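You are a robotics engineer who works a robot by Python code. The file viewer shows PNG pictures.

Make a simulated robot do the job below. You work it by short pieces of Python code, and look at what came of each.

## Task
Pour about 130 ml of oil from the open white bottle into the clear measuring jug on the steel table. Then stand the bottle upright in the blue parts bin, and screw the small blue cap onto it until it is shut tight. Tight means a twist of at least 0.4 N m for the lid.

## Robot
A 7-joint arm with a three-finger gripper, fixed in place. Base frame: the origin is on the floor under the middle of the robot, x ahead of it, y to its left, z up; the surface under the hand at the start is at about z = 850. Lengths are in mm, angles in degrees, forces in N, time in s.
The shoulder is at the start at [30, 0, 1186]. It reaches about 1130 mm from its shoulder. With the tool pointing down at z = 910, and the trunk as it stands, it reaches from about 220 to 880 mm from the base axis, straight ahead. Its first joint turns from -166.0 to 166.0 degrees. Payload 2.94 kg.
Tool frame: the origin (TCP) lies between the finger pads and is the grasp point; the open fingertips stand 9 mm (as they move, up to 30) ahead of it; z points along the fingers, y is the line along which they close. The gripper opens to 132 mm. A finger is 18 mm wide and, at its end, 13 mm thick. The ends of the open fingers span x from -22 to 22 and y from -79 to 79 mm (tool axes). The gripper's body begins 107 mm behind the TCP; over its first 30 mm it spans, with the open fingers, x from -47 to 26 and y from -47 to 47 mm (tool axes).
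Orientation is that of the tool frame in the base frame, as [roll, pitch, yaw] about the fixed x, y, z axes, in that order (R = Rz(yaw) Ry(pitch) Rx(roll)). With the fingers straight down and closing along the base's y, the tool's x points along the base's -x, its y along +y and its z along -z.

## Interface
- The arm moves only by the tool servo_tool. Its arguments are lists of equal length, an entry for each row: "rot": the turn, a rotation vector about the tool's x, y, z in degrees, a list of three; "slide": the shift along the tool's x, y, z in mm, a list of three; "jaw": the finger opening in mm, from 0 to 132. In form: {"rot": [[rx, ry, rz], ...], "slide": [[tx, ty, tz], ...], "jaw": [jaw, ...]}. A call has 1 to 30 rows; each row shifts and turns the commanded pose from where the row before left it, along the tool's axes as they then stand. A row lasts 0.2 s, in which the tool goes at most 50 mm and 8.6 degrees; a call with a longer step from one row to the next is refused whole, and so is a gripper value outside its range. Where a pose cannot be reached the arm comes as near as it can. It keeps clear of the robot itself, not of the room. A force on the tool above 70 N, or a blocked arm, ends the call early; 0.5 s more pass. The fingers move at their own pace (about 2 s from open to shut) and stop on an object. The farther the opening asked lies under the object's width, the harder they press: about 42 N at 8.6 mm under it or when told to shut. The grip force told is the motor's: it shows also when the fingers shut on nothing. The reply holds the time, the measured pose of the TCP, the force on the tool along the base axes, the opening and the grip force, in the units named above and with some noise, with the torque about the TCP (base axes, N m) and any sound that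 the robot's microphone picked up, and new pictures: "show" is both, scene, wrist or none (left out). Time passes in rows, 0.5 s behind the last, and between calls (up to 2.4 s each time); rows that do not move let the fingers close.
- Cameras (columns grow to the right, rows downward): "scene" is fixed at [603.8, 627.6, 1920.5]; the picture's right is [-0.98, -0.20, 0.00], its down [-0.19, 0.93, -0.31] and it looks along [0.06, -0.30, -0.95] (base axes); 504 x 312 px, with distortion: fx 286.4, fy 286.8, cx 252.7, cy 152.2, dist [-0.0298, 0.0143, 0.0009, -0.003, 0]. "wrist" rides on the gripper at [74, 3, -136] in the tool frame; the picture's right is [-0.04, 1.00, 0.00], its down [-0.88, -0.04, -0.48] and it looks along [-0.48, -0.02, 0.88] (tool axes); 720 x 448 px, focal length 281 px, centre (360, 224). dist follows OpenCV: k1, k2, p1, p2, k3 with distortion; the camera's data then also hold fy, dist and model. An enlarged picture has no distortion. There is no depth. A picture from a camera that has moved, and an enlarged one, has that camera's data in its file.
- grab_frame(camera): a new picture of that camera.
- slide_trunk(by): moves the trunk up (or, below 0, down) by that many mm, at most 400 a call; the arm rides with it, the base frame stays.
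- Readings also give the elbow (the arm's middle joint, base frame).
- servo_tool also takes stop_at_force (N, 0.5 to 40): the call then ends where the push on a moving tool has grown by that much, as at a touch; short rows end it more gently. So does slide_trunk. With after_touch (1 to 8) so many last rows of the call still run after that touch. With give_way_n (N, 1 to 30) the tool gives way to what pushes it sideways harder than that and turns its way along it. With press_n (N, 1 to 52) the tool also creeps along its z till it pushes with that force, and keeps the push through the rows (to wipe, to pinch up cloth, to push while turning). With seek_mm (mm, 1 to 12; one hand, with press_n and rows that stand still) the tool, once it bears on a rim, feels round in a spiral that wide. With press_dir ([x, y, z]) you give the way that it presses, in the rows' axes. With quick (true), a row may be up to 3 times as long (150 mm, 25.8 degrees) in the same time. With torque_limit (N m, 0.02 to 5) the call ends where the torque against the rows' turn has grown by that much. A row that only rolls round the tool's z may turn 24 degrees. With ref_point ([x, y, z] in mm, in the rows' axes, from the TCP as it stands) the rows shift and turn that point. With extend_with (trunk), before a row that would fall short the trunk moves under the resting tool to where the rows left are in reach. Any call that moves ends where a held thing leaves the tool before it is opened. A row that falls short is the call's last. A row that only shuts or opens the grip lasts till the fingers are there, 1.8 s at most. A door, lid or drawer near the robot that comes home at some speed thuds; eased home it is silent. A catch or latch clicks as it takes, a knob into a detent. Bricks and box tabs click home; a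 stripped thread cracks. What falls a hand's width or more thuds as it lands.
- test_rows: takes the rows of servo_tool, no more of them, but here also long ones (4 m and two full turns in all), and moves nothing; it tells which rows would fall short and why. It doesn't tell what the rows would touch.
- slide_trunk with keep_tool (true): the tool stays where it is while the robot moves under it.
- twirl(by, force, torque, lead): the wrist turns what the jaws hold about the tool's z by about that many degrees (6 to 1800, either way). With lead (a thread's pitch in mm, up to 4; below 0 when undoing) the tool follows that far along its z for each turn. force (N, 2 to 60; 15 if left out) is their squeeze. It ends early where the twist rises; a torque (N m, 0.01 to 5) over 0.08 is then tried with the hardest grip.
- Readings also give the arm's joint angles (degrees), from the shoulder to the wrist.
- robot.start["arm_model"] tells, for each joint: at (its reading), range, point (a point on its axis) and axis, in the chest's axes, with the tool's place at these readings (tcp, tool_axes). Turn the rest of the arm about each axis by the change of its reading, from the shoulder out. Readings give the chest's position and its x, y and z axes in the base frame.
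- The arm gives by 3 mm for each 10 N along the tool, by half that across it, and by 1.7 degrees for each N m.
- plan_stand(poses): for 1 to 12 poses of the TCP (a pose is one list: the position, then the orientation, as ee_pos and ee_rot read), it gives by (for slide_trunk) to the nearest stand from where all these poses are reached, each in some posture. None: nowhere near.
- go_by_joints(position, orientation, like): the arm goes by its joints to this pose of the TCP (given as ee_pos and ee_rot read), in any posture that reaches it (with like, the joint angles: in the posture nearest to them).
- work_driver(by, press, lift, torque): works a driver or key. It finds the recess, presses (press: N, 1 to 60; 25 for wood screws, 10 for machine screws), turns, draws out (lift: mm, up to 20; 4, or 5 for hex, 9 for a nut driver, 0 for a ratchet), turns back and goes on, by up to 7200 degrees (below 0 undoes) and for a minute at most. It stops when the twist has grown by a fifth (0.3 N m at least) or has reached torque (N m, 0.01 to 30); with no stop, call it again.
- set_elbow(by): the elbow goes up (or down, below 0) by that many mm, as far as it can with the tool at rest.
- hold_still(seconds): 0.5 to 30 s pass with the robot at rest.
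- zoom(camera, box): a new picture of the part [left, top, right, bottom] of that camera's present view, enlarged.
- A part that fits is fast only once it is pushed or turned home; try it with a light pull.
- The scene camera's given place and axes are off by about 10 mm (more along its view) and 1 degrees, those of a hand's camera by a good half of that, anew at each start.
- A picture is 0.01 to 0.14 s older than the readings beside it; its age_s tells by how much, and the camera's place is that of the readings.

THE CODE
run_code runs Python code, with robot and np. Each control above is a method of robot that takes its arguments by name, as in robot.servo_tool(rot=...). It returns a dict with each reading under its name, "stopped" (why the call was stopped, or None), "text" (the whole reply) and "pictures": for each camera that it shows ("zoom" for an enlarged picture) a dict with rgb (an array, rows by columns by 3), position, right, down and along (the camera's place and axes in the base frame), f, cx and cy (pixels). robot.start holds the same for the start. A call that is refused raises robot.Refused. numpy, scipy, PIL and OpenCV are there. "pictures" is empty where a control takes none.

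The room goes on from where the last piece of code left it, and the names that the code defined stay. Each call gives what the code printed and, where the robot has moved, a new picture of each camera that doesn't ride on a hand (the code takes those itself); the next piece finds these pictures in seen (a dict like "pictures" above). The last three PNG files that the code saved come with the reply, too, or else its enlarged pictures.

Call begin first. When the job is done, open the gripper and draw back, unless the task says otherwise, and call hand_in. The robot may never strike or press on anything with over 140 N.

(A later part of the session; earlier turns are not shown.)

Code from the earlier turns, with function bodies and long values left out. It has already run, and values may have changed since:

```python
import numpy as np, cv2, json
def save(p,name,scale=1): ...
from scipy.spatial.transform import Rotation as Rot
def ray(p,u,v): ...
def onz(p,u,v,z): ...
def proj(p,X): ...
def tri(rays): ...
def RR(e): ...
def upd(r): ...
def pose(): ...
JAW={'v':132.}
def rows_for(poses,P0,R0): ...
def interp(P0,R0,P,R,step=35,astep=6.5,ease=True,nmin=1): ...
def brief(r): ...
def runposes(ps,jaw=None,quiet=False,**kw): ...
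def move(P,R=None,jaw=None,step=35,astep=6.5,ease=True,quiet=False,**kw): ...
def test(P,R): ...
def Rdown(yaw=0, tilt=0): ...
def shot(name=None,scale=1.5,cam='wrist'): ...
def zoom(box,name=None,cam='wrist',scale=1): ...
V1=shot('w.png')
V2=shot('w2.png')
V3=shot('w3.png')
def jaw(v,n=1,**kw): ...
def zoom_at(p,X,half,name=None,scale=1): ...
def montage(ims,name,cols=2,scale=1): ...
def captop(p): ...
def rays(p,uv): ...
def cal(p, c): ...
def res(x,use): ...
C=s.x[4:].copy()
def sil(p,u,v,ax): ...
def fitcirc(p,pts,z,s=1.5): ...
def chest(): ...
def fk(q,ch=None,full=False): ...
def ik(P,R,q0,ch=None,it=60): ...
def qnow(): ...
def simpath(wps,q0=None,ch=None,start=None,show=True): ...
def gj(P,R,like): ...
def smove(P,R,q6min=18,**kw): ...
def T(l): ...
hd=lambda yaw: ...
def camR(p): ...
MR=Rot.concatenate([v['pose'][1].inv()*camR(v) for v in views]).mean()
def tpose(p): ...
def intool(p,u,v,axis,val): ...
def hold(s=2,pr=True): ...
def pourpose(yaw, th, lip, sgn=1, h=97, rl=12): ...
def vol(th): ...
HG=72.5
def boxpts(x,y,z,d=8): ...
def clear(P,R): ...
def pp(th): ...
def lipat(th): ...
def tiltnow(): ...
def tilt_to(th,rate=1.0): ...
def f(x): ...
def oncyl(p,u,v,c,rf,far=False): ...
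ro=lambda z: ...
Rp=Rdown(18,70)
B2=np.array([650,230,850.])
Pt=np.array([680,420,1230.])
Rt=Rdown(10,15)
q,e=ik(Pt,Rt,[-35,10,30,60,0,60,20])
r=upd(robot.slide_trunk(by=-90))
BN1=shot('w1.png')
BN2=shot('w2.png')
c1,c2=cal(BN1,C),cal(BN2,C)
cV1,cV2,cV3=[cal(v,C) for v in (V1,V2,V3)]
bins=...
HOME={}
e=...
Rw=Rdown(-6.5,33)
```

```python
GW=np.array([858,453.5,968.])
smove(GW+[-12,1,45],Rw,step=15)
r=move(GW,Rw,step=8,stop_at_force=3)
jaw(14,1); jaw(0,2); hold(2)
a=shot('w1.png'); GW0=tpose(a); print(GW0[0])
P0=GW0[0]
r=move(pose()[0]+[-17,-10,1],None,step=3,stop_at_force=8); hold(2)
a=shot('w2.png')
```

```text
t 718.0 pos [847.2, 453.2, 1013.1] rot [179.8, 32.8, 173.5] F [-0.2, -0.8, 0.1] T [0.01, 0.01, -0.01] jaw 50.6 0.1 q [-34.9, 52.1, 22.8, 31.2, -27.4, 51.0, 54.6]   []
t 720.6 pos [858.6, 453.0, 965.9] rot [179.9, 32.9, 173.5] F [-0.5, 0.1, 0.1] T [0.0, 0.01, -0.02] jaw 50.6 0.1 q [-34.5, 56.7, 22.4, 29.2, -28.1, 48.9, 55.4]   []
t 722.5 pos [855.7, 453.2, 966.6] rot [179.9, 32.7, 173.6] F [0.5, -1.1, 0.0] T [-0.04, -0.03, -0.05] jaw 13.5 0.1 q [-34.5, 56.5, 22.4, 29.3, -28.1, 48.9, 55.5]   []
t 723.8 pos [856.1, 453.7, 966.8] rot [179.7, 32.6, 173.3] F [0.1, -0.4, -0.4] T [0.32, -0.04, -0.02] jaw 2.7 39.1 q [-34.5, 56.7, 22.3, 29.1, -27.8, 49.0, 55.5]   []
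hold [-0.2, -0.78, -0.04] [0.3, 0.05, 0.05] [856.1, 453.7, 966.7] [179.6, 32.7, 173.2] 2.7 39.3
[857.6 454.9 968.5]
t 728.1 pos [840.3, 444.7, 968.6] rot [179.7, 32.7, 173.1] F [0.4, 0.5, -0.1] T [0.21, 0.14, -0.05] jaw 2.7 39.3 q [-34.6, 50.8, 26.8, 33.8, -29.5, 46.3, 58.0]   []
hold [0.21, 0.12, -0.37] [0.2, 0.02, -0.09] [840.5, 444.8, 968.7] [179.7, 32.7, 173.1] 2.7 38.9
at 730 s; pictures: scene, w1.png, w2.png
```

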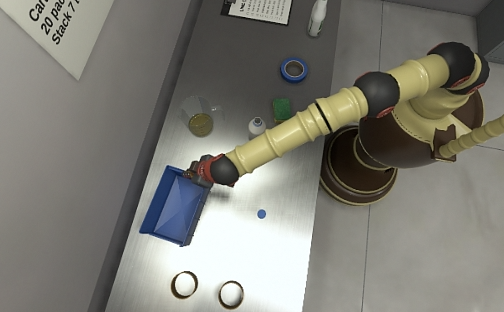

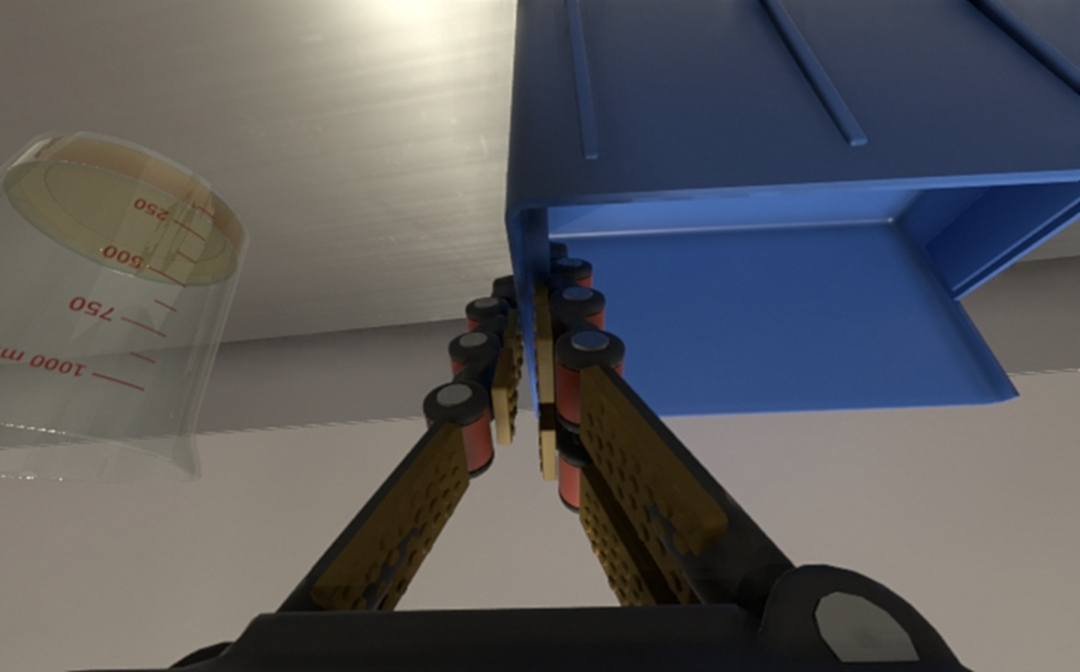

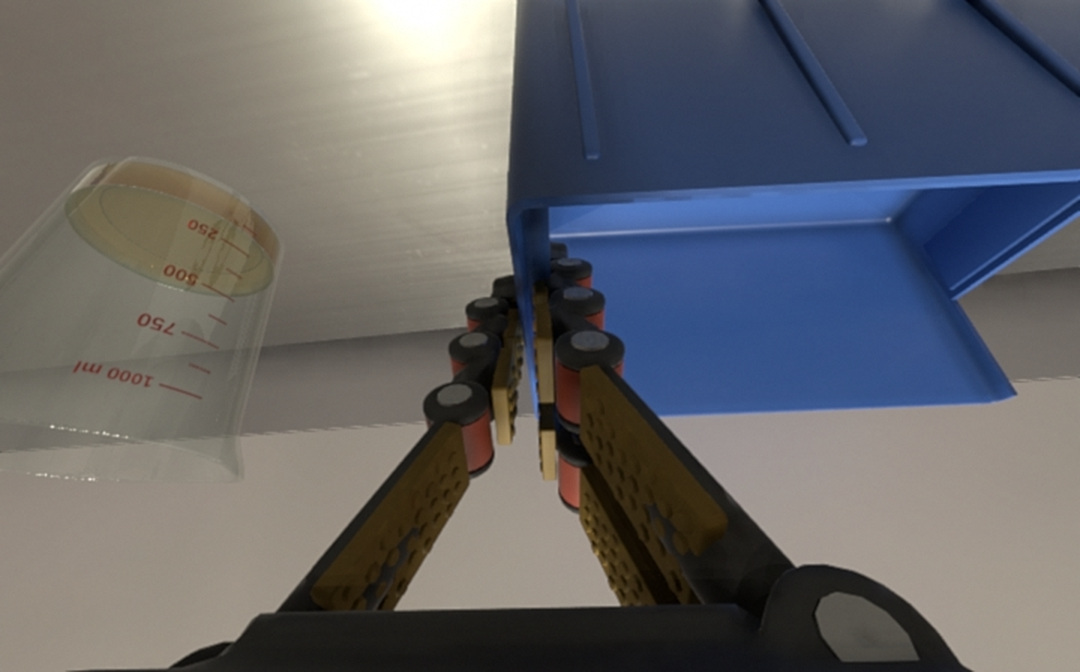

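```python
DB=np.array([-140,-85,0.])
r=smove(P0+DB+[0,0,0.5],GW0[1],step=8,stop_at_force=10); hold(1)
jaw(45,2)
a=shot(); GW1=tpose(a); print(GW1[0]-P0)
smove(pose()[0]+[-10,0,80],None,step=20)
smove([640,420,1130],Rdown(10,10),jaw=132); hold(1)
BN3=shot('w1.png')
```

```text
t 736.8 pos [717.0, 367.7, 968.1] rot [180.0, 32.8, 173.5] F [1.4, 1.3, 0.6] T [0.52, 0.12, -0.19] jaw 3.2 39.2 q [-35.3, 20.9, 48.0, 58.2, -40.6, 33.7, 72.4]   []
hold [0.67, -0.49, 0.78] [0.62, 0.21, -0.06] [718.9, 368.2, 967.7] [179.9, 32.8, 173.8] 3.2 39.5
t 739.2 pos [717.1, 368.3, 967.0] rot [179.9, 33.1, 173.6] F [0.4, 0.8, -1.1] T [0.02, -0.01, -0.01] jaw 44.8 0.0 q [-35.4, 20.8, 48.5, 58.1, -41.5, 33.5, 73.3]   []
[-140.8  -85.8   -1.4]
Traceback (most recent call last):
  File "code42", line 6, in <module>
    smove(pose()[0]+[-10,0,80],None,step=20)
    ~~~~~^^^^^^^^^^^^^^^^^^^^^^^^^^^^^^^^^^^
  File "code14", line 3, in smove
    Q=simpath([(np.array(P,float),R)],show=False)
  File "code12", line 40, in simpath
    for p,r in interp(P0,R0,P,R,15,3,False):
               ~~~~~~^^^^^^^^^^^^^^^^^^^^^^
  File "code3", line 18, in interp
    dv=(R0.inv()*R).as_rotvec()
        ~~~~~~~~^~
IndexError: Index out of bounds (axis 0)
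at 739 s; pictures: scene
```

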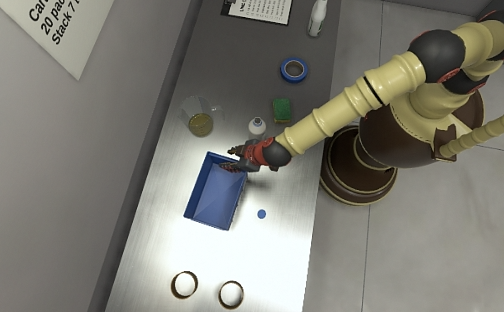

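```python
smove(pose()[0]+[-10,0,80],Rw,step=20)
smove([640,420,1130],Rdown(10,10),jaw=132); hold(1)
BN3=shot('w1.png')
smove([670,470,1130],Rdown(40,0)); hold(1)
BN4=shot('w2.png')
```

```text
t 741.1 pos [707.5, 368.3, 1047.2] rot [179.9, 33.1, 173.6] F [0.5, 0.4, 0.0] T [0.04, 0.0, 0.04] jaw 44.8 0.1 q [-35.9, 15.5, 44.6, 61.1, -36.3, 38.5, 67.2]   []
t 742.9 pos [639.7, 423.2, 1131.2] rot [-179.7, 9.8, -170.0] F [0.8, 0.5, 0.8] T [0.0, 0.01, -0.01] jaw 131.8 0.0 q [-36.3, 22.2, 28.8, 55.7, -5.0, 64.3, 28.2]   []
hold [-0.11, 0.13, -0.27] [0.03, -0.03, -0.01] [639.9, 422.7, 1131.2] [-179.7, 9.8, -170.1] 131.8 0.0
t 746.4 pos [671.0, 468.5, 1128.2] rot [179.9, 0.0, -140.0] F [0.0, -0.3, 0.4] T [0.02, 0.02, 0.02] jaw 131.8 0.0 q [-36.1, 43.8, 15.4, 36.6, 0.3, 83.8, -4.0]   []
hold [-0.11, 0.13, -0.13] [-0.02, 0.01, 0.01] [671.2, 468.6, 1128.5] [179.9, 0.0, -140.0] 131.8 0.1
at 747 s; pictures: scene, w1.png, w2.png
```

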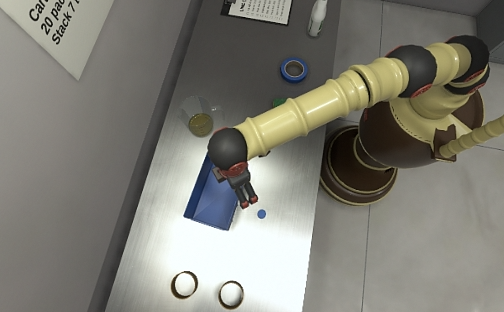

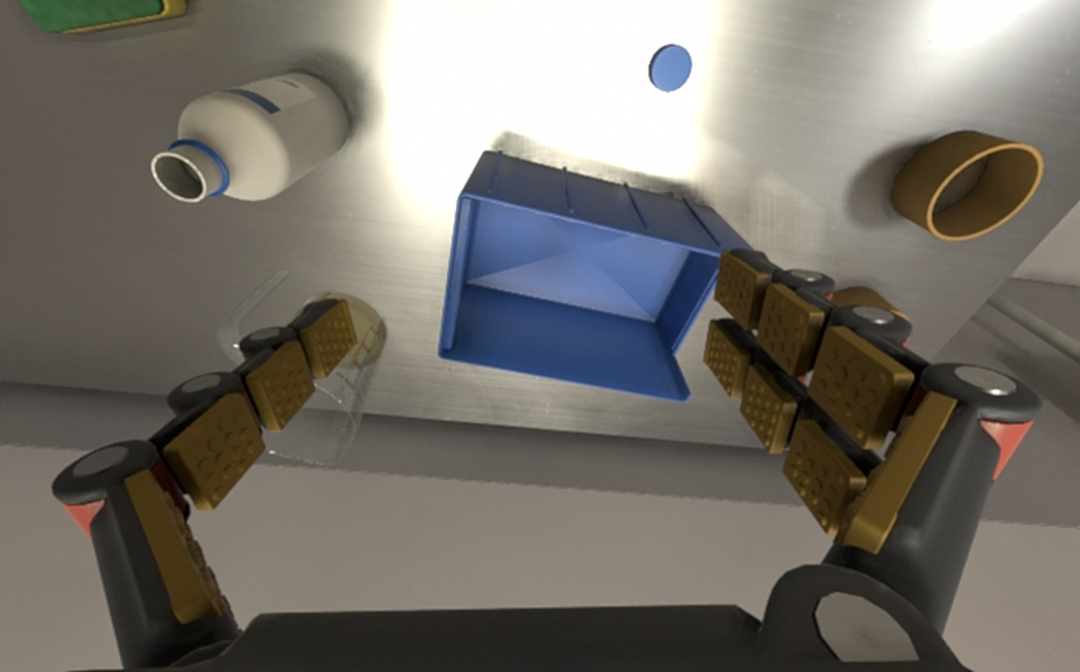

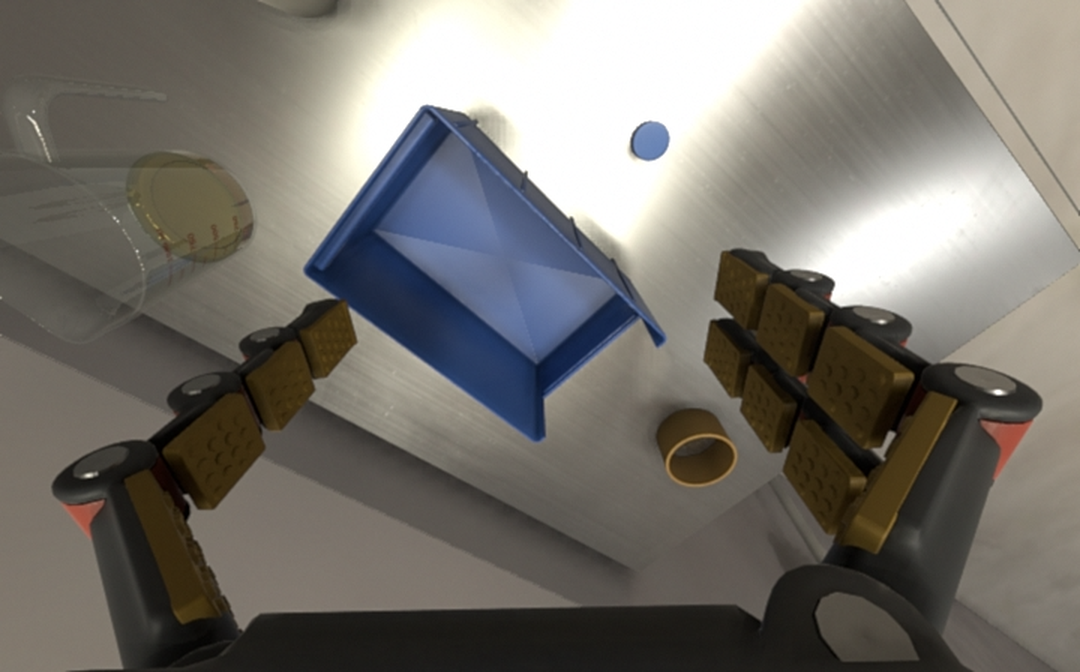

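```python
c3,c4=cal(BN3,C),cal(BN4,C)
NB={}
for k,l in {'nr_top':[(c3,459,194),(c4,424,104)],'fr_top':[(c3,439,357),(c4,304,270)],'fl_top':[(c3,688,401),(c4,540,441)],'fr_floor':[(c3,466,283),(c4,374,231)],'fl_floor':[(c3,655,322),(c4,537,363)]}.items():
    NB[k],e=T(l); print(k,NB[k],e)
print('nr_floor',onz(c4,451/1.5,132/1.5,855))
smove([530,380,1100],Rdown(36,0),jaw=30)
smove([520,380,900],Rdown(36,0))
r=move([520,380,860],Rdown(36,0),step=2,stop_at_force=3); F=hold(2); a=shot('w1.png'); print(tpose(a)[0],F)
```

```text
nr_top [655.  373.1 973.7] [0.0, 0.0]
fr_top [793.5 360.  983.3] [0.3, 0.3]
fl_top [814.8 585.6 986.1] [0.5, 0.5]
fr_floor [793.1 366.3 860.1] [0.9, 0.9]
fl_floor [811.7 579.6 868.1] [0.6, 0.6]
nr_floor [675.4 379.5 855. ]
t 749.9 pos [527.0, 381.2, 1102.4] rot [-179.7, 0.1, -144.2] F [1.2, 0.6, -0.2] T [0.02, -0.01, 0.01] jaw 30.0 0.1 q [-37.5, 10.8, 33.1, 70.7, -0.2, 65.0, 1.8]   []
t 751.9 pos [520.5, 379.4, 898.8] rot [179.9, -0.2, -143.7] F [-0.1, 0.1, 0.5] T [0.01, 0.01, 0.0] jaw 30.0 0.0 q [-37.6, 19.9, 42.4, 73.0, 0.4, 44.6, 1.1]   []
t 755.0 pos [520.2, 379.5, 880.2] rot [179.9, -0.1, -143.8] F [0.3, 0.5, 0.2] T [0.02, -0.01, 0.01] jaw 30.0 0.1 q [-37.6, 21.5, 42.9, 72.3, 0.3, 43.1, 1.2] STOP: stopped in row 13: the force on the tool changed by as much as was asked; the commanded pose now lies on the row's line, as far along as the tool got []
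hold [-0.1, -0.08, 0.21] [0.01, -0.02, -0.02] [520.1, 379.4, 880.3] [179.9, -0.1, -143.7] 30.0 0.2
[520.7 380.3 880.2] [-0.1 -0.1  0.2]
at 757 s; pictures: scene, w1.png
```

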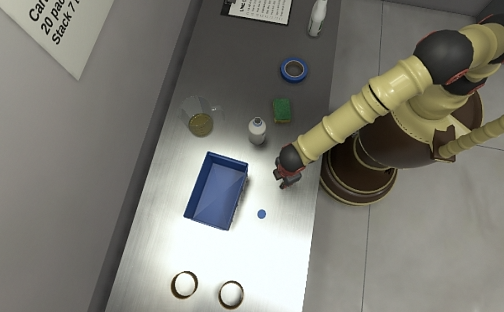

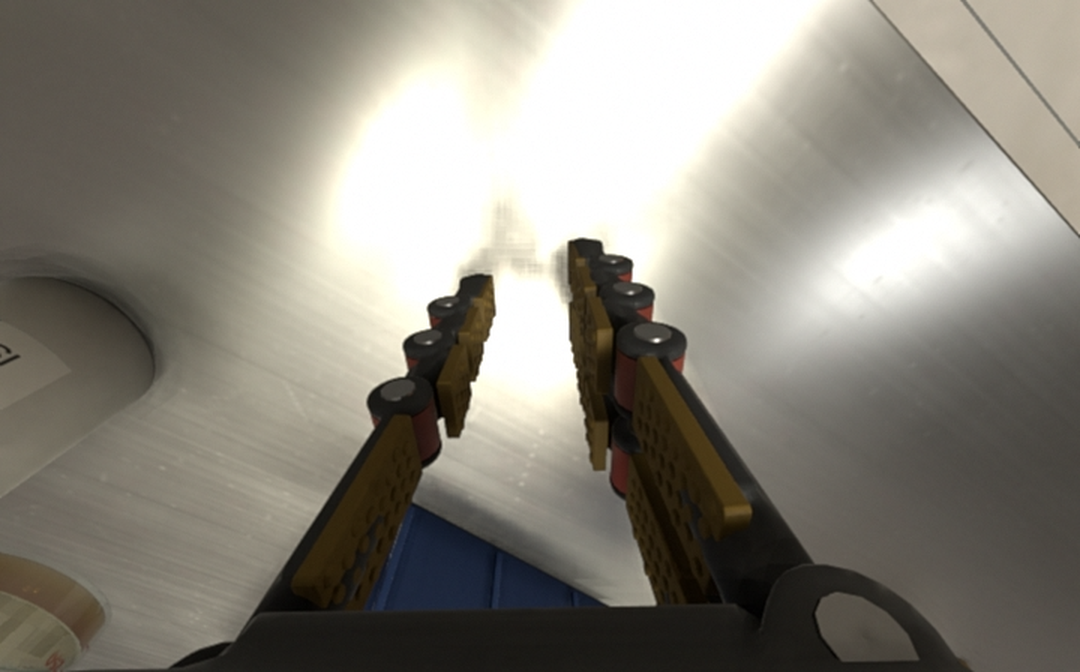

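```python
smove([520,380,1100],Rdown(36,0))
mv=[]
for yaw in (70,20):
    smove([650,229,1085],Rdown(yaw,0),jaw=56); hold(1,False)
    a=shot(); mv.append(zoom_at(a,[650,229,1020],38))
montage([m['rgb'] for m in mv],'m1.png',2,1); save(a,'w1.png',1.5)
```

```text
t 759.3 pos [519.9, 379.2, 1099.0] rot [179.8, 0.0, -144.2] F [0.1, 0.9, 0.2] T [-0.01, 0.01, -0.01] jaw 30.0 0.0 q [-37.6, 10.3, 32.4, 73.1, 0.3, 63.9, 1.7]   []
t 761.2 pos [649.8, 230.5, 1085.7] rot [180.0, 0.0, -110.1] F [0.9, 0.1, -0.6] T [-0.02, -0.05, 0.0] jaw 56.0 0.0 q [-20.4, 17.5, 30.0, 66.8, 0.1, 65.4, -49.6]   []
t 764.7 pos [650.7, 227.7, 1084.0] rot [180.0, -0.2, -160.0] F [0.5, 0.4, 0.3] T [-0.04, 0.0, 0.0] jaw 56.0 0.0 q [-20.1, 17.9, 29.7, 67.1, 0.1, 65.1, 0.0]   []
at 766 s; pictures: scene, m1.png, w1.png
```

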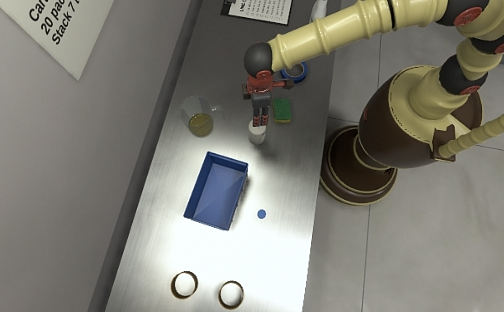

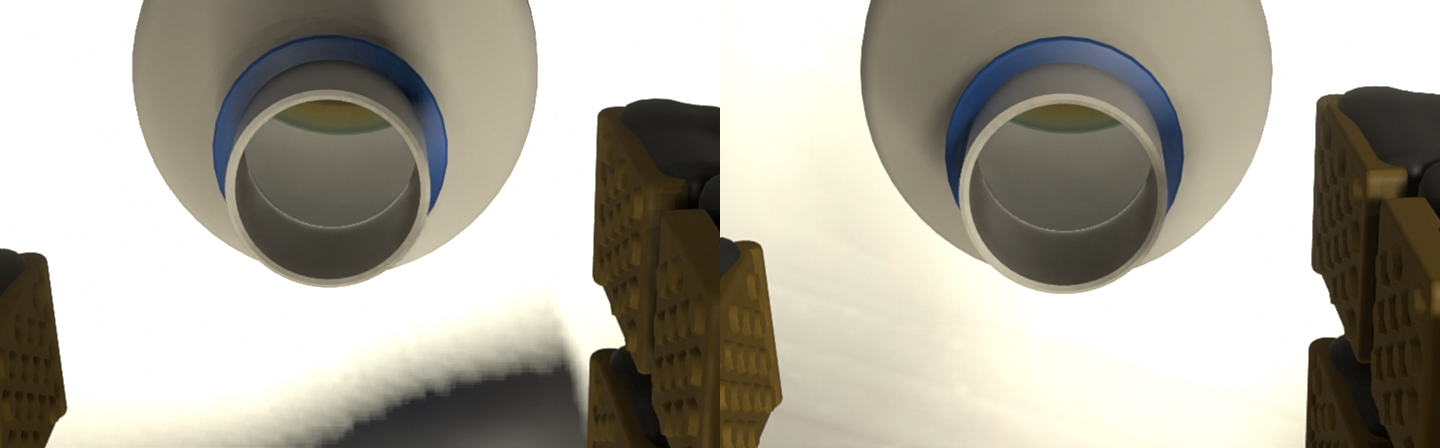

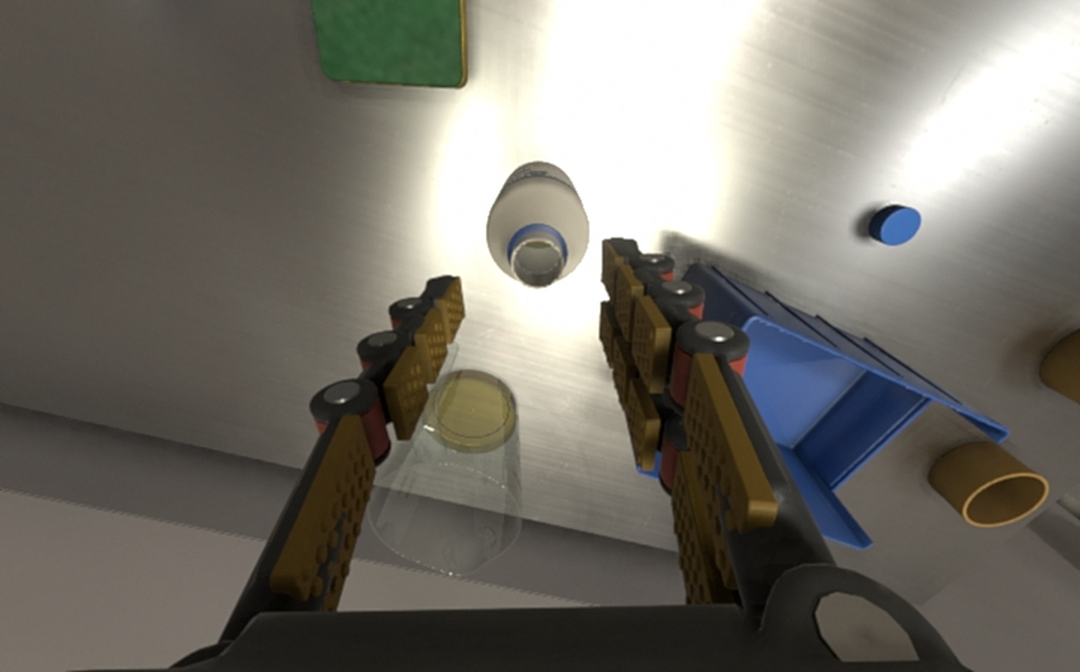

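```python
def cal(p,c):
    R=camR(p)*MR.inv(); q=dict(p); dR=R*Rot.from_rotvec(c[3:6],degrees=True)*R.inv()
    q['position']=np.array(p['position'])+R.apply(c[:3])
    for k in ('right','down','along'): q[k]=dR.apply(np.array(p[k],float))
    return q
for z in (1018,1020.5,1023):
    print(z,fitcirc(cal(mv[0],C),[(226,195),(432,185),(328,90),(330,287)],z,1),fitcirc(cal(mv[1],C),[(239,198),(447,195),(343,94),(343,294)],z,1))
def tp():
    return tpose(robot.grab_frame(camera='wrist')['pictures']['wrist'])
def rel(dP=(0,0,0),dR=None,n=1,Rcur=None,pr=True,**kw):
    R0=Rcur or tp()[1]; P0=np.zeros(3); dP=np.array(dP,float)
    rv=np.zeros(3) if dR is None else dR.as_rotvec()
    ps=[(dP*t,Rot.from_rotvec(rv*t)*R0) for t in np.arange(1,n+1)/n]
    rot,sl=rows_for(ps,P0,R0)
    r=upd(robot.servo_tool(rot=rot,slide=sl,jaw=[JAW['v']]*n,**kw))
    if pr or r['stopped']: brief(r)
    return r
def fine(P,R,tol=0.7,it=4):
    for i in range(it):
        hold(0.5,False); p,r=tp(); d=np.array(P)-p; dr=R*r.inv(); ang=np.degrees(dr.magnitude())
        if np.linalg.norm(d)<tol and ang<0.35: break
        rel(d*0.9,Rot.from_rotvec(dr.as_rotvec()*0.9),n=max(2,int(np.linalg.norm(d)/5)+1),Rcur=r,pr=False)
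    hold(0.5,False); p,r=tp(); print('fine',p,np.round((r*R.inv()).as_rotvec(degrees=True),2).tolist(),'tries',i)
```

```text
1018 (array([650.8, 229.8,  13.3]), 0.1) (array([651. , 230.8,  13.1]), 0.0)
1020.5 (array([650.4, 229.1,  13.1]), 0.1) (array([650.1, 230.5,  13. ]), 0.0)
1023 (array([650.1, 228.4,  13. ]), 0.1) (array([649.3, 230.3,  12.8]), 0.0)
at 766 s; pictures: none, as the robot has not moved
```

```python
MB=np.array([650.2,229.8,1020.5]); Rn=Rdown(20,0)
move([650.2,229.8,1055],Rn,step=10,jaw=44)
fine([650.2,229.8,1055],Rn)
r=rel([0,0,-17.5],n=6,stop_at_force=3); print(tp()[0])
z0=zoom([300,150,420,240])
jaw(30,1); jaw(14,3); hold(1)
z1=zoom([300,150,420,240]); montage([z0['rgb'],z1['rgb']],'m1.png',2,1)
NG=tp(); print(NG[0])
rel([0,0,15],n=4); hold(3)
z2=zoom([300,150,420,240],'z1.png')
```

```text
t 766.9 pos [649.4, 229.7, 1053.9] rot [180.0, -0.2, -159.9] F [0.2, 0.0, 0.0] T [0.0, 0.0, 0.0] jaw 44.4 0.0 q [-20.2, 18.7, 31.1, 67.9, 0.0, 62.2, 0.1]   []
fine [ 650.   230.2 1055.2] [0.01, 0.17, 0.12] tries 0
t 769.5 pos [649.6, 231.4, 1037.9] rot [180.0, -0.2, -159.9] F [-0.8, 1.0, 0.1] T [-0.02, 0.01, 0.01] jaw 44.4 0.1 q [-20.3, 19.3, 31.9, 68.1, 0.0, 60.6, 0.2]   []
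[ 649.7  229.9 1039. ]
t 770.5 pos [650.0, 231.3, 1038.2] rot [-180.0, 0.1, -159.9] F [-0.4, -0.4, -1.0] T [0.01, 0.0, -0.01] jaw 29.7 0.1 q [-20.3, 19.0, 32.0, 68.4, -0.1, 60.1, 0.3]   []
t 772.4 pos [649.6, 230.9, 1038.4] rot [179.5, 0.2, -159.9] F [-0.7, -1.2, 2.1] T [0.01, 0.07, 0.04] jaw 24.7 42.9 q [-20.1, 19.0, 32.0, 68.4, 0.5, 60.1, -0.2]   []
hold [-0.2, -0.51, 2.55] [0.04, 0.04, -0.02] [650.5, 229.9, 1039.0] [179.8, 0.0, -159.9] 24.7 41.4
[ 651.5  229.7 1038.7]
t 774.5 pos [650.5, 231.0, 1052.5] rot [179.9, 0.1, -159.9] F [0.8, 0.0, 0.1] T [0.0, -0.03, 0.01] jaw 24.7 41.9 q [-20.3, 18.8, 31.1, 67.9, 0.3, 61.9, 0.0]   []
hold [0.1, 0.14, -1.22] [0.01, 0.05, -0.03] [650.5, 231.1, 1052.0] [179.9, 0.1, -159.9] 24.7 41.7
at 778 s; pictures: scene, m1.png, z1.png
```

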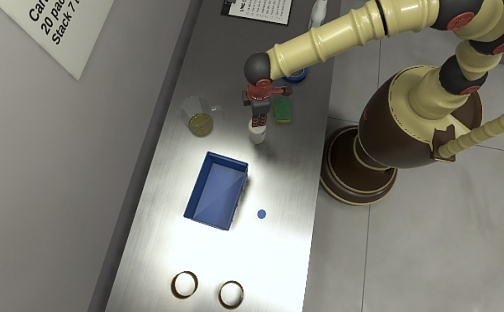

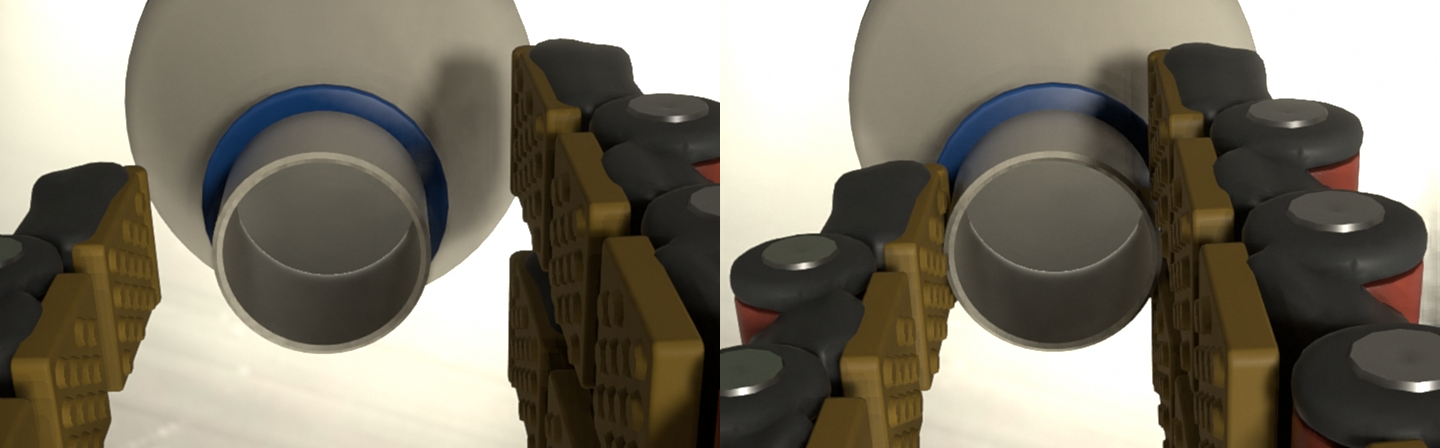

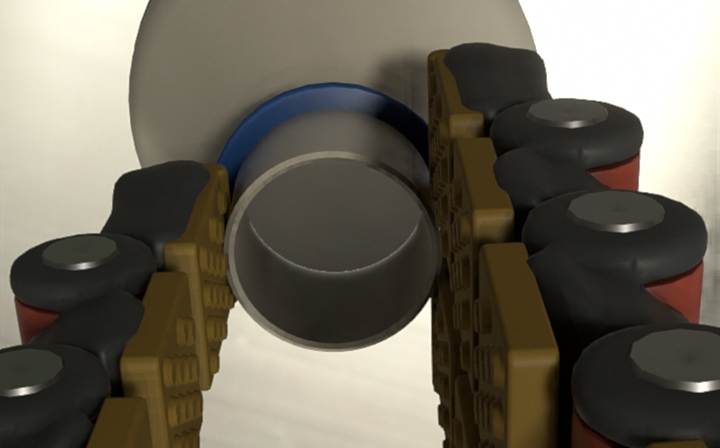

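```python
r=upd(robot.slide_trunk(by=150)); brief(r); print(chest()[0])
BP=np.array([716,432.]); Rn2=Rdown(30,0)
zc=pose()[0][2]
smove([BP[0],BP[1],zc],Rn2,step=15); hold(1)
smove([BP[0],BP[1],1180],Rn2,step=10); hold(1)
a=shot('w1.png')
```

```text
t 780.4 pos [650.5, 231.7, 1199.6] rot [179.9, 0.0, -159.9] F [0.0, 0.6, -1.8] T [0.02, -0.01, -0.01] jaw 24.7 42.1 q [-20.3, 18.9, 30.6, 68.4, 0.3, 61.9, 0.1]   []
[   6.3    3.4 1303.6]
t 784.3 pos [716.3, 431.7, 1204.8] rot [179.9, 0.3, -150.1] F [-1.1, 0.0, -0.9] T [-0.02, 0.01, 0.01] jaw 24.7 42.0 q [-32.1, 48.6, 14.1, 38.3, 0.1, 78.3, 2.2]   []
hold [0.02, 0.22, -1.51] [0.02, -0.02, 0.02] [717.7, 431.9, 1203.9] [179.9, 0.3, -150.1] 24.7 41.3
t 786.5 pos [713.3, 431.3, 1177.7] rot [179.8, -0.3, -150.2] F [-1.2, 0.6, -0.8] T [-0.02, 0.0, -0.02] jaw 24.7 41.9 q [-32.1, 49.2, 15.2, 39.1, 0.3, 76.3, 2.2]   []
hold [-0.06, 0.16, -1.05] [0.01, -0.02, 0.0] [713.7, 431.5, 1177.6] [179.8, -0.3, -150.2] 24.7 42.0
at 788 s; pictures: scene, w1.png
```

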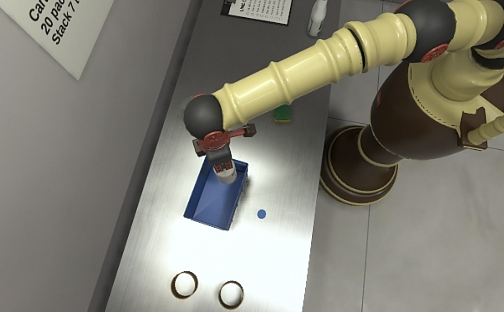

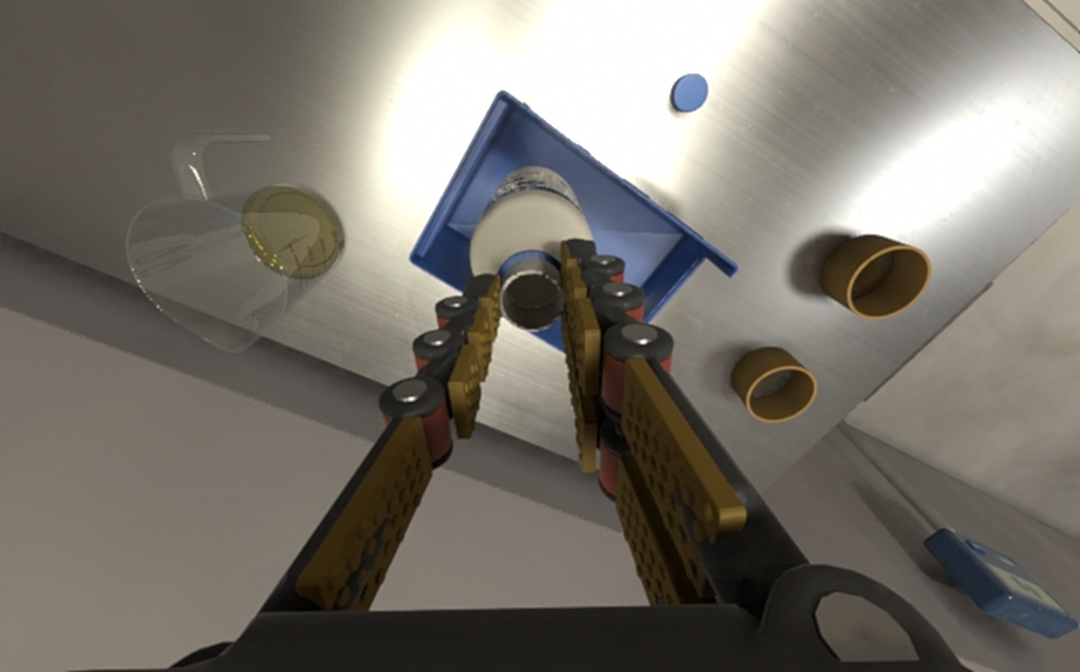

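```python
r=upd(robot.slide_trunk(by=-115,stop_at_force=4)); brief(r); print(chest()[0])
p,R_=tp(); print(p)
if not r['stopped']:
    fine([BP[0]-2,BP[1]-2,1056],Rn2)
    r=rel([0,0,-20],n=14,stop_at_force=3)
hold(2); print(tp()[0]); a=shot('w1.png')
```

```text
t 795.2 pos [715.4, 431.4, 1062.7] rot [179.8, -0.3, -150.2] F [0.9, -0.7, -1.4] T [-0.01, 0.01, 0.01] jaw 24.7 41.8 q [-32.1, 48.9, 16.8, 37.8, 0.3, 76.4, 2.2]   []
[   7.8    5.9 1190.8]
[ 714.4  431.8 1063.4]
fine [ 713.2  429.9 1056.2] [0.05, -0.02, -0.24] tries 3
t 803.7 pos [712.9, 430.4, 1042.7] rot [179.9, 0.0, -150.3] F [0.8, 0.6, -0.2] T [0.05, 0.0, -0.02] jaw 24.7 41.8 q [-32.1, 48.4, 18.3, 39.3, 0.2, 73.5, 2.2] STOP: stopped in row 12: the force on the tool changed by as much as was asked; the commanded pose now lies on the row's line, as far along as the tool got []
hold [-0.09, 0.06, 0.55] [0.06, 0.03, -0.01] [712.9, 430.3, 1042.7] [179.9, 0.1, -150.3] 24.7 41.7
[ 712.6  429.8 1041.3]
at 806 s; pictures: scene, w1.png
```

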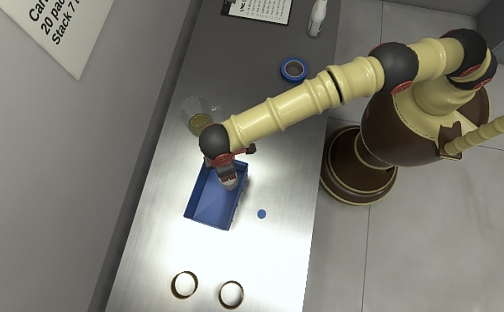

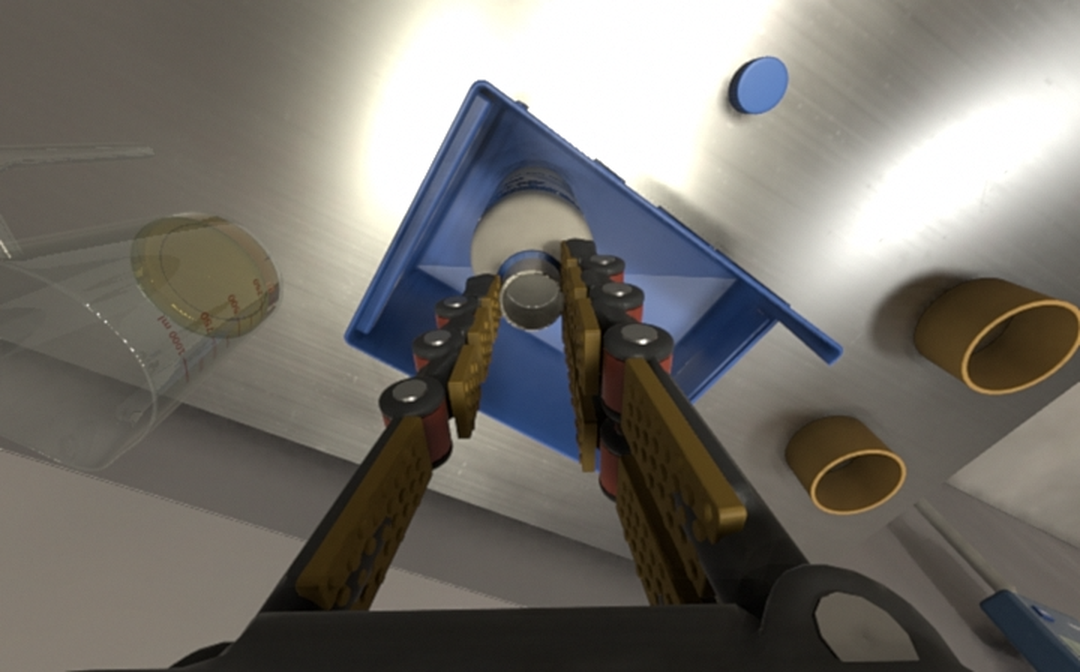

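```python
def prow(n,rz,press,**kw):
    r=upd(robot.servo_tool(rot=[[0,0,rz]]*n,slide=[[0,0,0]]*n,jaw=[JAW['v']]*n,press_n=press,**kw)); brief(r); return r
zA=zoom([280,80,440,240])
r=prow(8,0,20); print(r['text'])
for i in range(3): r=prow(4,1.5,20)
hold(2)
zB=zoom([280,80,440,240]); montage([zA['rgb'],zB['rgb']],'m1.png',2,1)
```

```text
t 807.4 pos [714.0, 430.0, 1042.0] rot [179.8, 0.2, -150.2] F [-1.9, -1.3, 19.2] T [-0.08, 0.15, -0.02] jaw 24.7 41.7 q [-32.0, 49.7, 17.7, 38.2, 0.1, 74.0, 2.2]   []
clock: 807.4
ee_pos: [714.0, 430.0, 1042.0]
ee_rot: [179.8, 0.2, -150.2]
wrist_force: [-1.9, -1.3, 19.2]
mean force: [-1.48, -1.52, 15.41]
torque: [-0.08, 0.15, -0.02]
grip_width: 24.7
gripper_force: 41.7
joint angles: [-32.0, 49.7, 17.7, 38.2, 0.1, 74.0, 2.2]
elbow: [361.2, 205.5, 1385.8]
joints allow a turn about the tool's z of: [170.0, -170.0]
trunk travel left (down, up): [-256.0, 284.0]
chest position: [4.4, 3.3, 1191.5]
chest axes: [[1.0, 0.0, -0.0032], [0.0, 1.0, -0.0026], [0.0032, 0.0026, 1.0]]
t 808.6 pos [715.3, 429.3, 1041.6] rot [179.8, 0.5, -155.4] F [-3.1, -0.7, 19.3] T [-0.07, 0.06, 0.07] jaw 24.7 42.1 q [-32.0, 49.3, 17.9, 38.5, 0.2, 73.5, 7.3]   []
t 809.7 pos [714.8, 431.1, 1041.5] rot [179.9, 0.5, -161.3] F [-1.6, 0.9, 18.1] T [0.06, 0.17, 0.09] jaw 24.7 41.9 q [-32.1, 49.6, 17.7, 38.4, 0.0, 73.7, 13.5]   []
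t 811.0 pos [716.2, 430.9, 1040.8] rot [179.8, 0.4, -167.6] F [0.2, -0.2, 18.4] T [-0.04, 0.0, 0.12] jaw 24.7 41.9 q [-32.1, 49.6, 17.6, 38.5, 0.1, 73.6, 19.7]   []
hold [0.15, 0.63, 18.35] [-0.02, -0.01, 0.02] [716.1, 430.8, 1040.8] [179.7, 0.3, -167.8] 24.7 41.3
at 813 s; pictures: scene, m1.png
```

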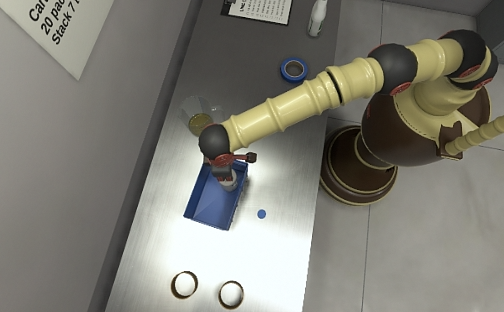

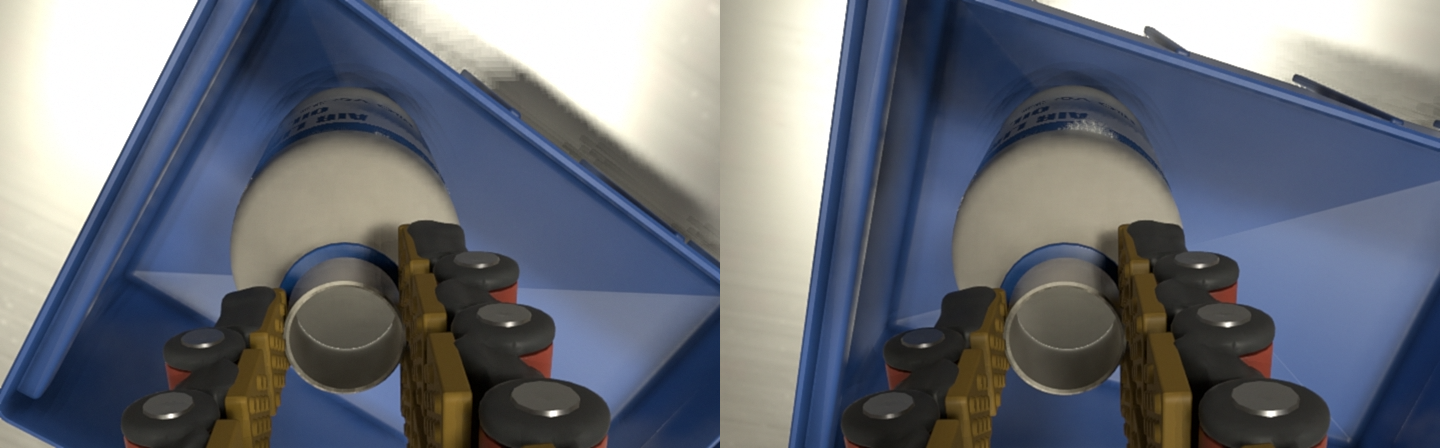

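```python
sg=-1
for tl in (0.12,0.2,0.28,0.36):
    print(tl); r=prow(10,2*sg,20,torque_limit=tl); hold(2,False); sg=-sg
    if not r['stopped']: break
```

```text
0.12
t 813.9 pos [716.2, 433.1, 1041.9] rot [179.7, 0.5, -166.9] F [1.0, 0.3, 1.9] T [0.07, -0.11, 0.0] jaw 24.7 41.9 q [-32.1, 48.8, 17.9, 39.2, 0.1, 73.1, 18.9] STOP: stopped in row 2: the torque grew by the amount asked; the commanded pose is now the measured one []
0.2
t 818.9 pos [717.5, 432.6, 1040.5] rot [179.3, 0.8, 173.3] F [0.4, 0.2, 19.2] T [-0.05, -0.02, 0.15] jaw 24.7 42.3 q [-32.1, 49.5, 17.5, 38.7, 0.2, 72.8, 38.6]   []
at 821 s; pictures: scene
```

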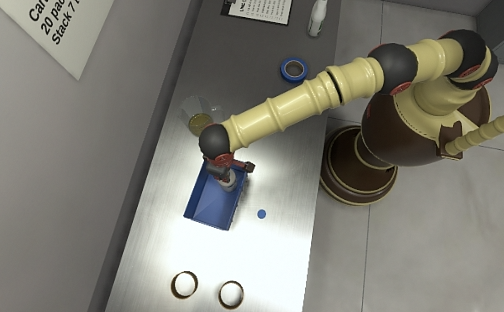

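```python
fine_R=Rdown(-6,0)
for tl in (0.3,0.38,0.46,0.54):
    print(tl); prow(12,0,50); hold(1,False); r=prow(8,-2,50,torque_limit=tl); 
    if not r['stopped']: break
hold(1); zB=zoom([280,80,440,240],'z1.png')
```

```text
0.3
t 823.5 pos [718.1, 432.1, 1034.7] rot [178.9, 1.2, 172.9] F [-2.9, -2.9, 49.0] T [-0.26, 0.18, -0.04] jaw 24.7 41.5 q [-32.1, 51.3, 17.0, 37.6, 0.1, 72.4, 39.0]   []
t 825.5 pos [724.0, 437.4, 1034.2] rot [179.0, 1.2, 173.9] F [0.6, 1.2, 3.7] T [0.12, -0.15, 0.01] jaw 24.7 41.5 q [-32.1, 49.8, 17.5, 38.9, 0.0, 71.8, 38.2] STOP: stopped in row 3: the torque grew by the amount asked; the commanded pose is now the measured one []
0.38
t 828.1 pos [722.0, 435.0, 1034.0] rot [178.9, 1.9, 173.9] F [-4.7, -3.0, 47.7] T [-0.32, 0.26, -0.04] jaw 24.7 41.5 q [-32.2, 52.2, 16.4, 37.1, -0.2, 72.3, 38.4]   []
t 832.3 pos [724.7, 435.2, 1034.4] rot [178.9, 2.6, -170.9] F [-0.8, -1.5, 48.9] T [-0.28, 0.13, -0.32] jaw 24.7 41.8 q [-32.1, 51.8, 16.6, 37.5, 0.0, 71.4, 22.9]   []
hold [-0.56, -1.87, 48.71] [-0.28, 0.12, -0.08] [724.7, 435.5, 1034.4] [179.0, 2.7, -170.4] 24.7 42.1
at 833 s; pictures: scene, z1.png
```

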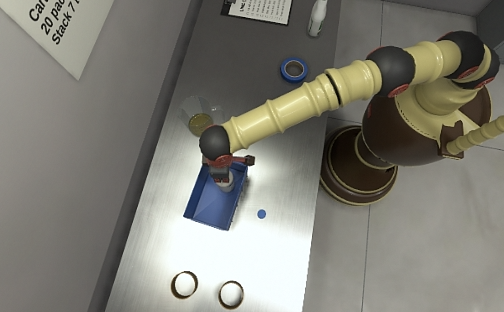

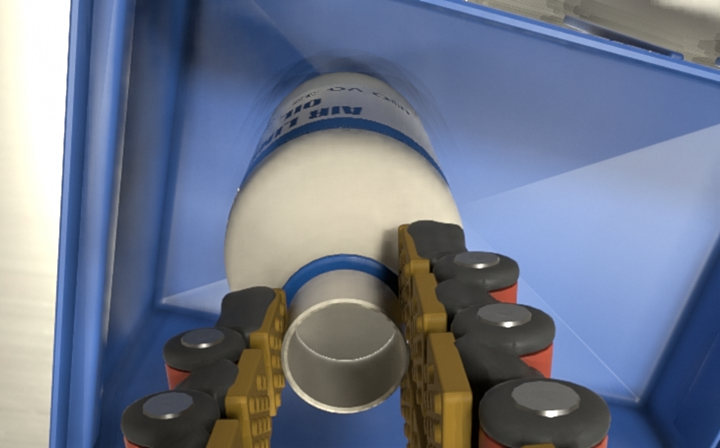

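```python
r=prow(12,0,2); hold(1)
p,R_=tp(); print(p,R_.as_euler('xyz',degrees=True))
ax=R_.apply([0,0,1]); base=p+ax*(p[2]-853)/-ax[2]; print('base if aligned with tool',base)
z0=zoom([280,80,440,240])
jaw(28,2); hold(1); jaw(44,1); hold(1)
z1=zoom([280,80,440,240]); montage([z0['rgb'],z1['rgb']],'m1.png',2,1)
```

```text
t 835.9 pos [720.5, 433.9, 1035.5] rot [179.2, 1.4, -170.2] F [0.9, -0.5, 2.8] T [0.01, -0.01, 0.03] jaw 24.7 42.1 q [-32.1, 49.3, 17.6, 39.8, 0.3, 71.4, 22.2]   []
hold [0.3, 0.48, 2.48] [-0.06, 0.02, 0.03] [720.6, 433.9, 1035.5] [179.2, 1.4, -170.2] 24.7 41.4
[ 720.   433.9 1034.8] [ 179.3    1.3 -170.2]
base if aligned with tool [723.7 436.9 853. ]
t 838.2 pos [721.1, 433.5, 1031.6] rot [179.3, 1.3, -170.2] F [-0.5, 0.0, -0.6] T [0.03, -0.02, -0.04] jaw 27.9 0.0 q [-32.0, 49.5, 17.5, 39.7, 0.2, 71.4, 22.2]   []
hold [-0.18, -0.5, 0.41] [0.02, 0.02, 0.01] [721.3, 433.7, 1031.5] [179.3, 1.3, -170.2] 27.9 0.1
t 840.0 pos [721.2, 433.7, 1031.4] rot [179.3, 1.2, -170.3] F [-0.5, 0.7, 0.5] T [-0.05, 0.02, 0.0] jaw 44.4 0.1 q [-32.1, 49.7, 17.4, 39.6, 0.2, 71.6, 22.2]   []
hold [-0.28, 0.01, 0.05] [0.01, -0.02, 0.01] [721.3, 433.7, 1031.4] [179.3, 1.2, -170.3] 44.4 0.1
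at 841 s; pictures: scene, m1.png
```

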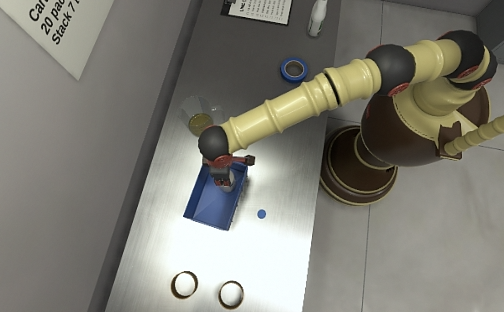

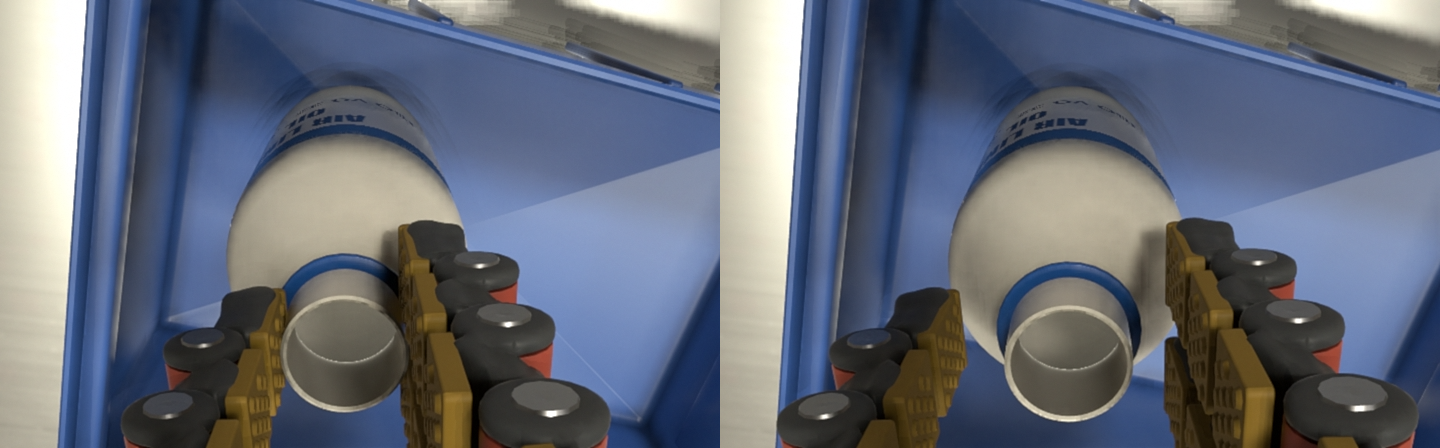

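```python
def mouthfit(p,z=1023.5,guess=None):
    # find the bright rim's outer/inner edges radially, fit a circle at height z
    q=cal(p,C); g=cv2.GaussianBlur(p['rgb'].astype(np.float32).mean(2),(0,0),1.2)
    c=np.array(guess,float)
    from scipy.ndimage import map_coordinates
    an=np.radians(np.arange(0,360,6))
    def samp(cx,cy,r):
        uv=proj(q,np.c_[cx+r*np.cos(an),cy+r*np.sin(an),np.full(len(an),z)]); return map_coordinates(g,[uv[:,1]-0.5,uv[:,0]-0.5],order=1,mode='nearest')
    def score(cx,cy): return np.clip(samp(cx,cy,12.4)-samp(cx,cy,11.2),-10,30).mean()
    for rng,st in ((6,0.5),(0.6,0.1)):
        gs=np.arange(-rng,rng+1e-6,st); sc=np.array([[score(c[0]+a,c[1]+b) for b in gs] for a in gs]); i,j=np.unravel_index(sc.argmax(),sc.shape); c=c+[gs[i],gs[j]]
    return c,round(float(sc.max()),1)
rel([0,0,22],n=4,pr=False); Rn3=Rdown(10,0)
fine([719,433,1056],Rn3); z0=zoom([300,150,420,240]); m,sc=mouthfit(z0,guess=[719,433]); print(m,sc)
fine([m[0],m[1],1042],Rn3)
jaw(30,1); jaw(0,3); hold(1)
ims=[]
for Fp in (10,25,33,40,46,52):
    r=prow(12,0,Fp); F=hold(1,False); z=zoom([300,150,420,240]); ims.append(z['rgb']); print('   ',Fp,F,tpose(z)[0])
montage(ims,'m1.png',3,0.7)
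```

```text
fine [ 718.1  431.7 1055.9] [-0.06, 0.01, -0.02] tries 3
[722.4 436.6] 28.2
fine [ 722.4  435.2 1041.6] [-0.01, 0.12, 0.01] tries 3
t 855.6 pos [722.5, 434.0, 1041.9] rot [179.9, 0.1, -170.0] F [-0.9, 0.5, 0.5] T [-0.01, -0.01, 0.01] jaw 30.1 0.1 q [-32.0, 51.9, 15.2, 37.4, 0.1, 75.0, 22.0]   []
t 857.1 pos [722.6, 434.5, 1040.9] rot [179.9, 0.0, -170.0] F [-0.5, 0.1, -0.5] T [-0.05, -0.01, -0.03] jaw 24.7 41.4 q [-32.0, 52.0, 15.1, 37.3, 0.1, 75.2, 22.0]   []
hold [0.03, -0.14, -0.02] [0.0, 0.01, 0.0] [722.6, 434.5, 1040.9] [179.9, 0.0, -170.0] 24.7 41.9
t 860.7 pos [724.7, 435.4, 1042.0] rot [179.9, 0.0, -170.0] F [-1.8, -0.2, 9.8] T [-0.09, 0.12, -0.01] jaw 24.7 42.3 q [-32.0, 52.9, 14.6, 36.5, 0.1, 75.6, 22.0]   []
    10 [-1.4  0.2  9.4] [ 724.5  436.5 1041.8]
t 864.4 pos [724.6, 435.8, 1041.3] rot [179.7, 0.3, -170.0] F [-2.6, -1.3, 24.2] T [-0.04, 0.13, 0.02] jaw 24.7 41.8 q [-32.0, 53.7, 14.2, 35.8, 0.2, 75.6, 22.0]   []
    25 [-2.7 -1.2 23.9] [ 723.8  436.7 1041.2]
t 868.0 pos [724.1, 436.8, 1034.4] rot [179.7, 0.4, -170.0] F [-4.3, -1.5, 33.5] T [-0.11, 0.16, 0.0] jaw 24.7 41.5 q [-32.0, 54.4, 14.2, 35.6, 0.2, 75.2, 22.0]   []
    33 [-3.4 -1.9 32.9] [ 724.3  436.6 1035. ]
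t 871.6 pos [724.6, 437.2, 1034.2] rot [179.7, 0.7, -169.9] F [-3.4, -1.6, 40.1] T [-0.13, 0.23, -0.01] jaw 24.7 41.9 q [-32.0, 54.6, 14.1, 35.4, 0.2, 75.0, 22.0]   []
    40 [-2.9 -2.  39.8] [ 725.8  435.7 1036.3]
t 875.2 pos [725.3, 436.8, 1034.9] rot [179.5, 1.0, -170.0] F [-1.6, -2.7, 46.3] T [-0.12, 0.2, -0.01] jaw 24.7 42.1 q [-32.1, 54.7, 14.2, 35.4, 0.1, 74.7, 22.1]   []
    46 [-2.5 -2.3 46. ] [ 725.4  438.3 1034.2]
t 878.8 pos [725.5, 436.6, 1034.8] rot [179.5, 1.2, -170.1] F [-2.1, -1.7, 52.1] T [-0.1, 0.2, -0.02] jaw 24.7 42.2 q [-32.0, 54.7, 14.2, 35.4, 0.1, 74.4, 22.0]   []
    52 [-2.1 -1.6 51.9] [ 725.8  437.  1034. ]
at 880 s; pictures: scene, m1.png
```

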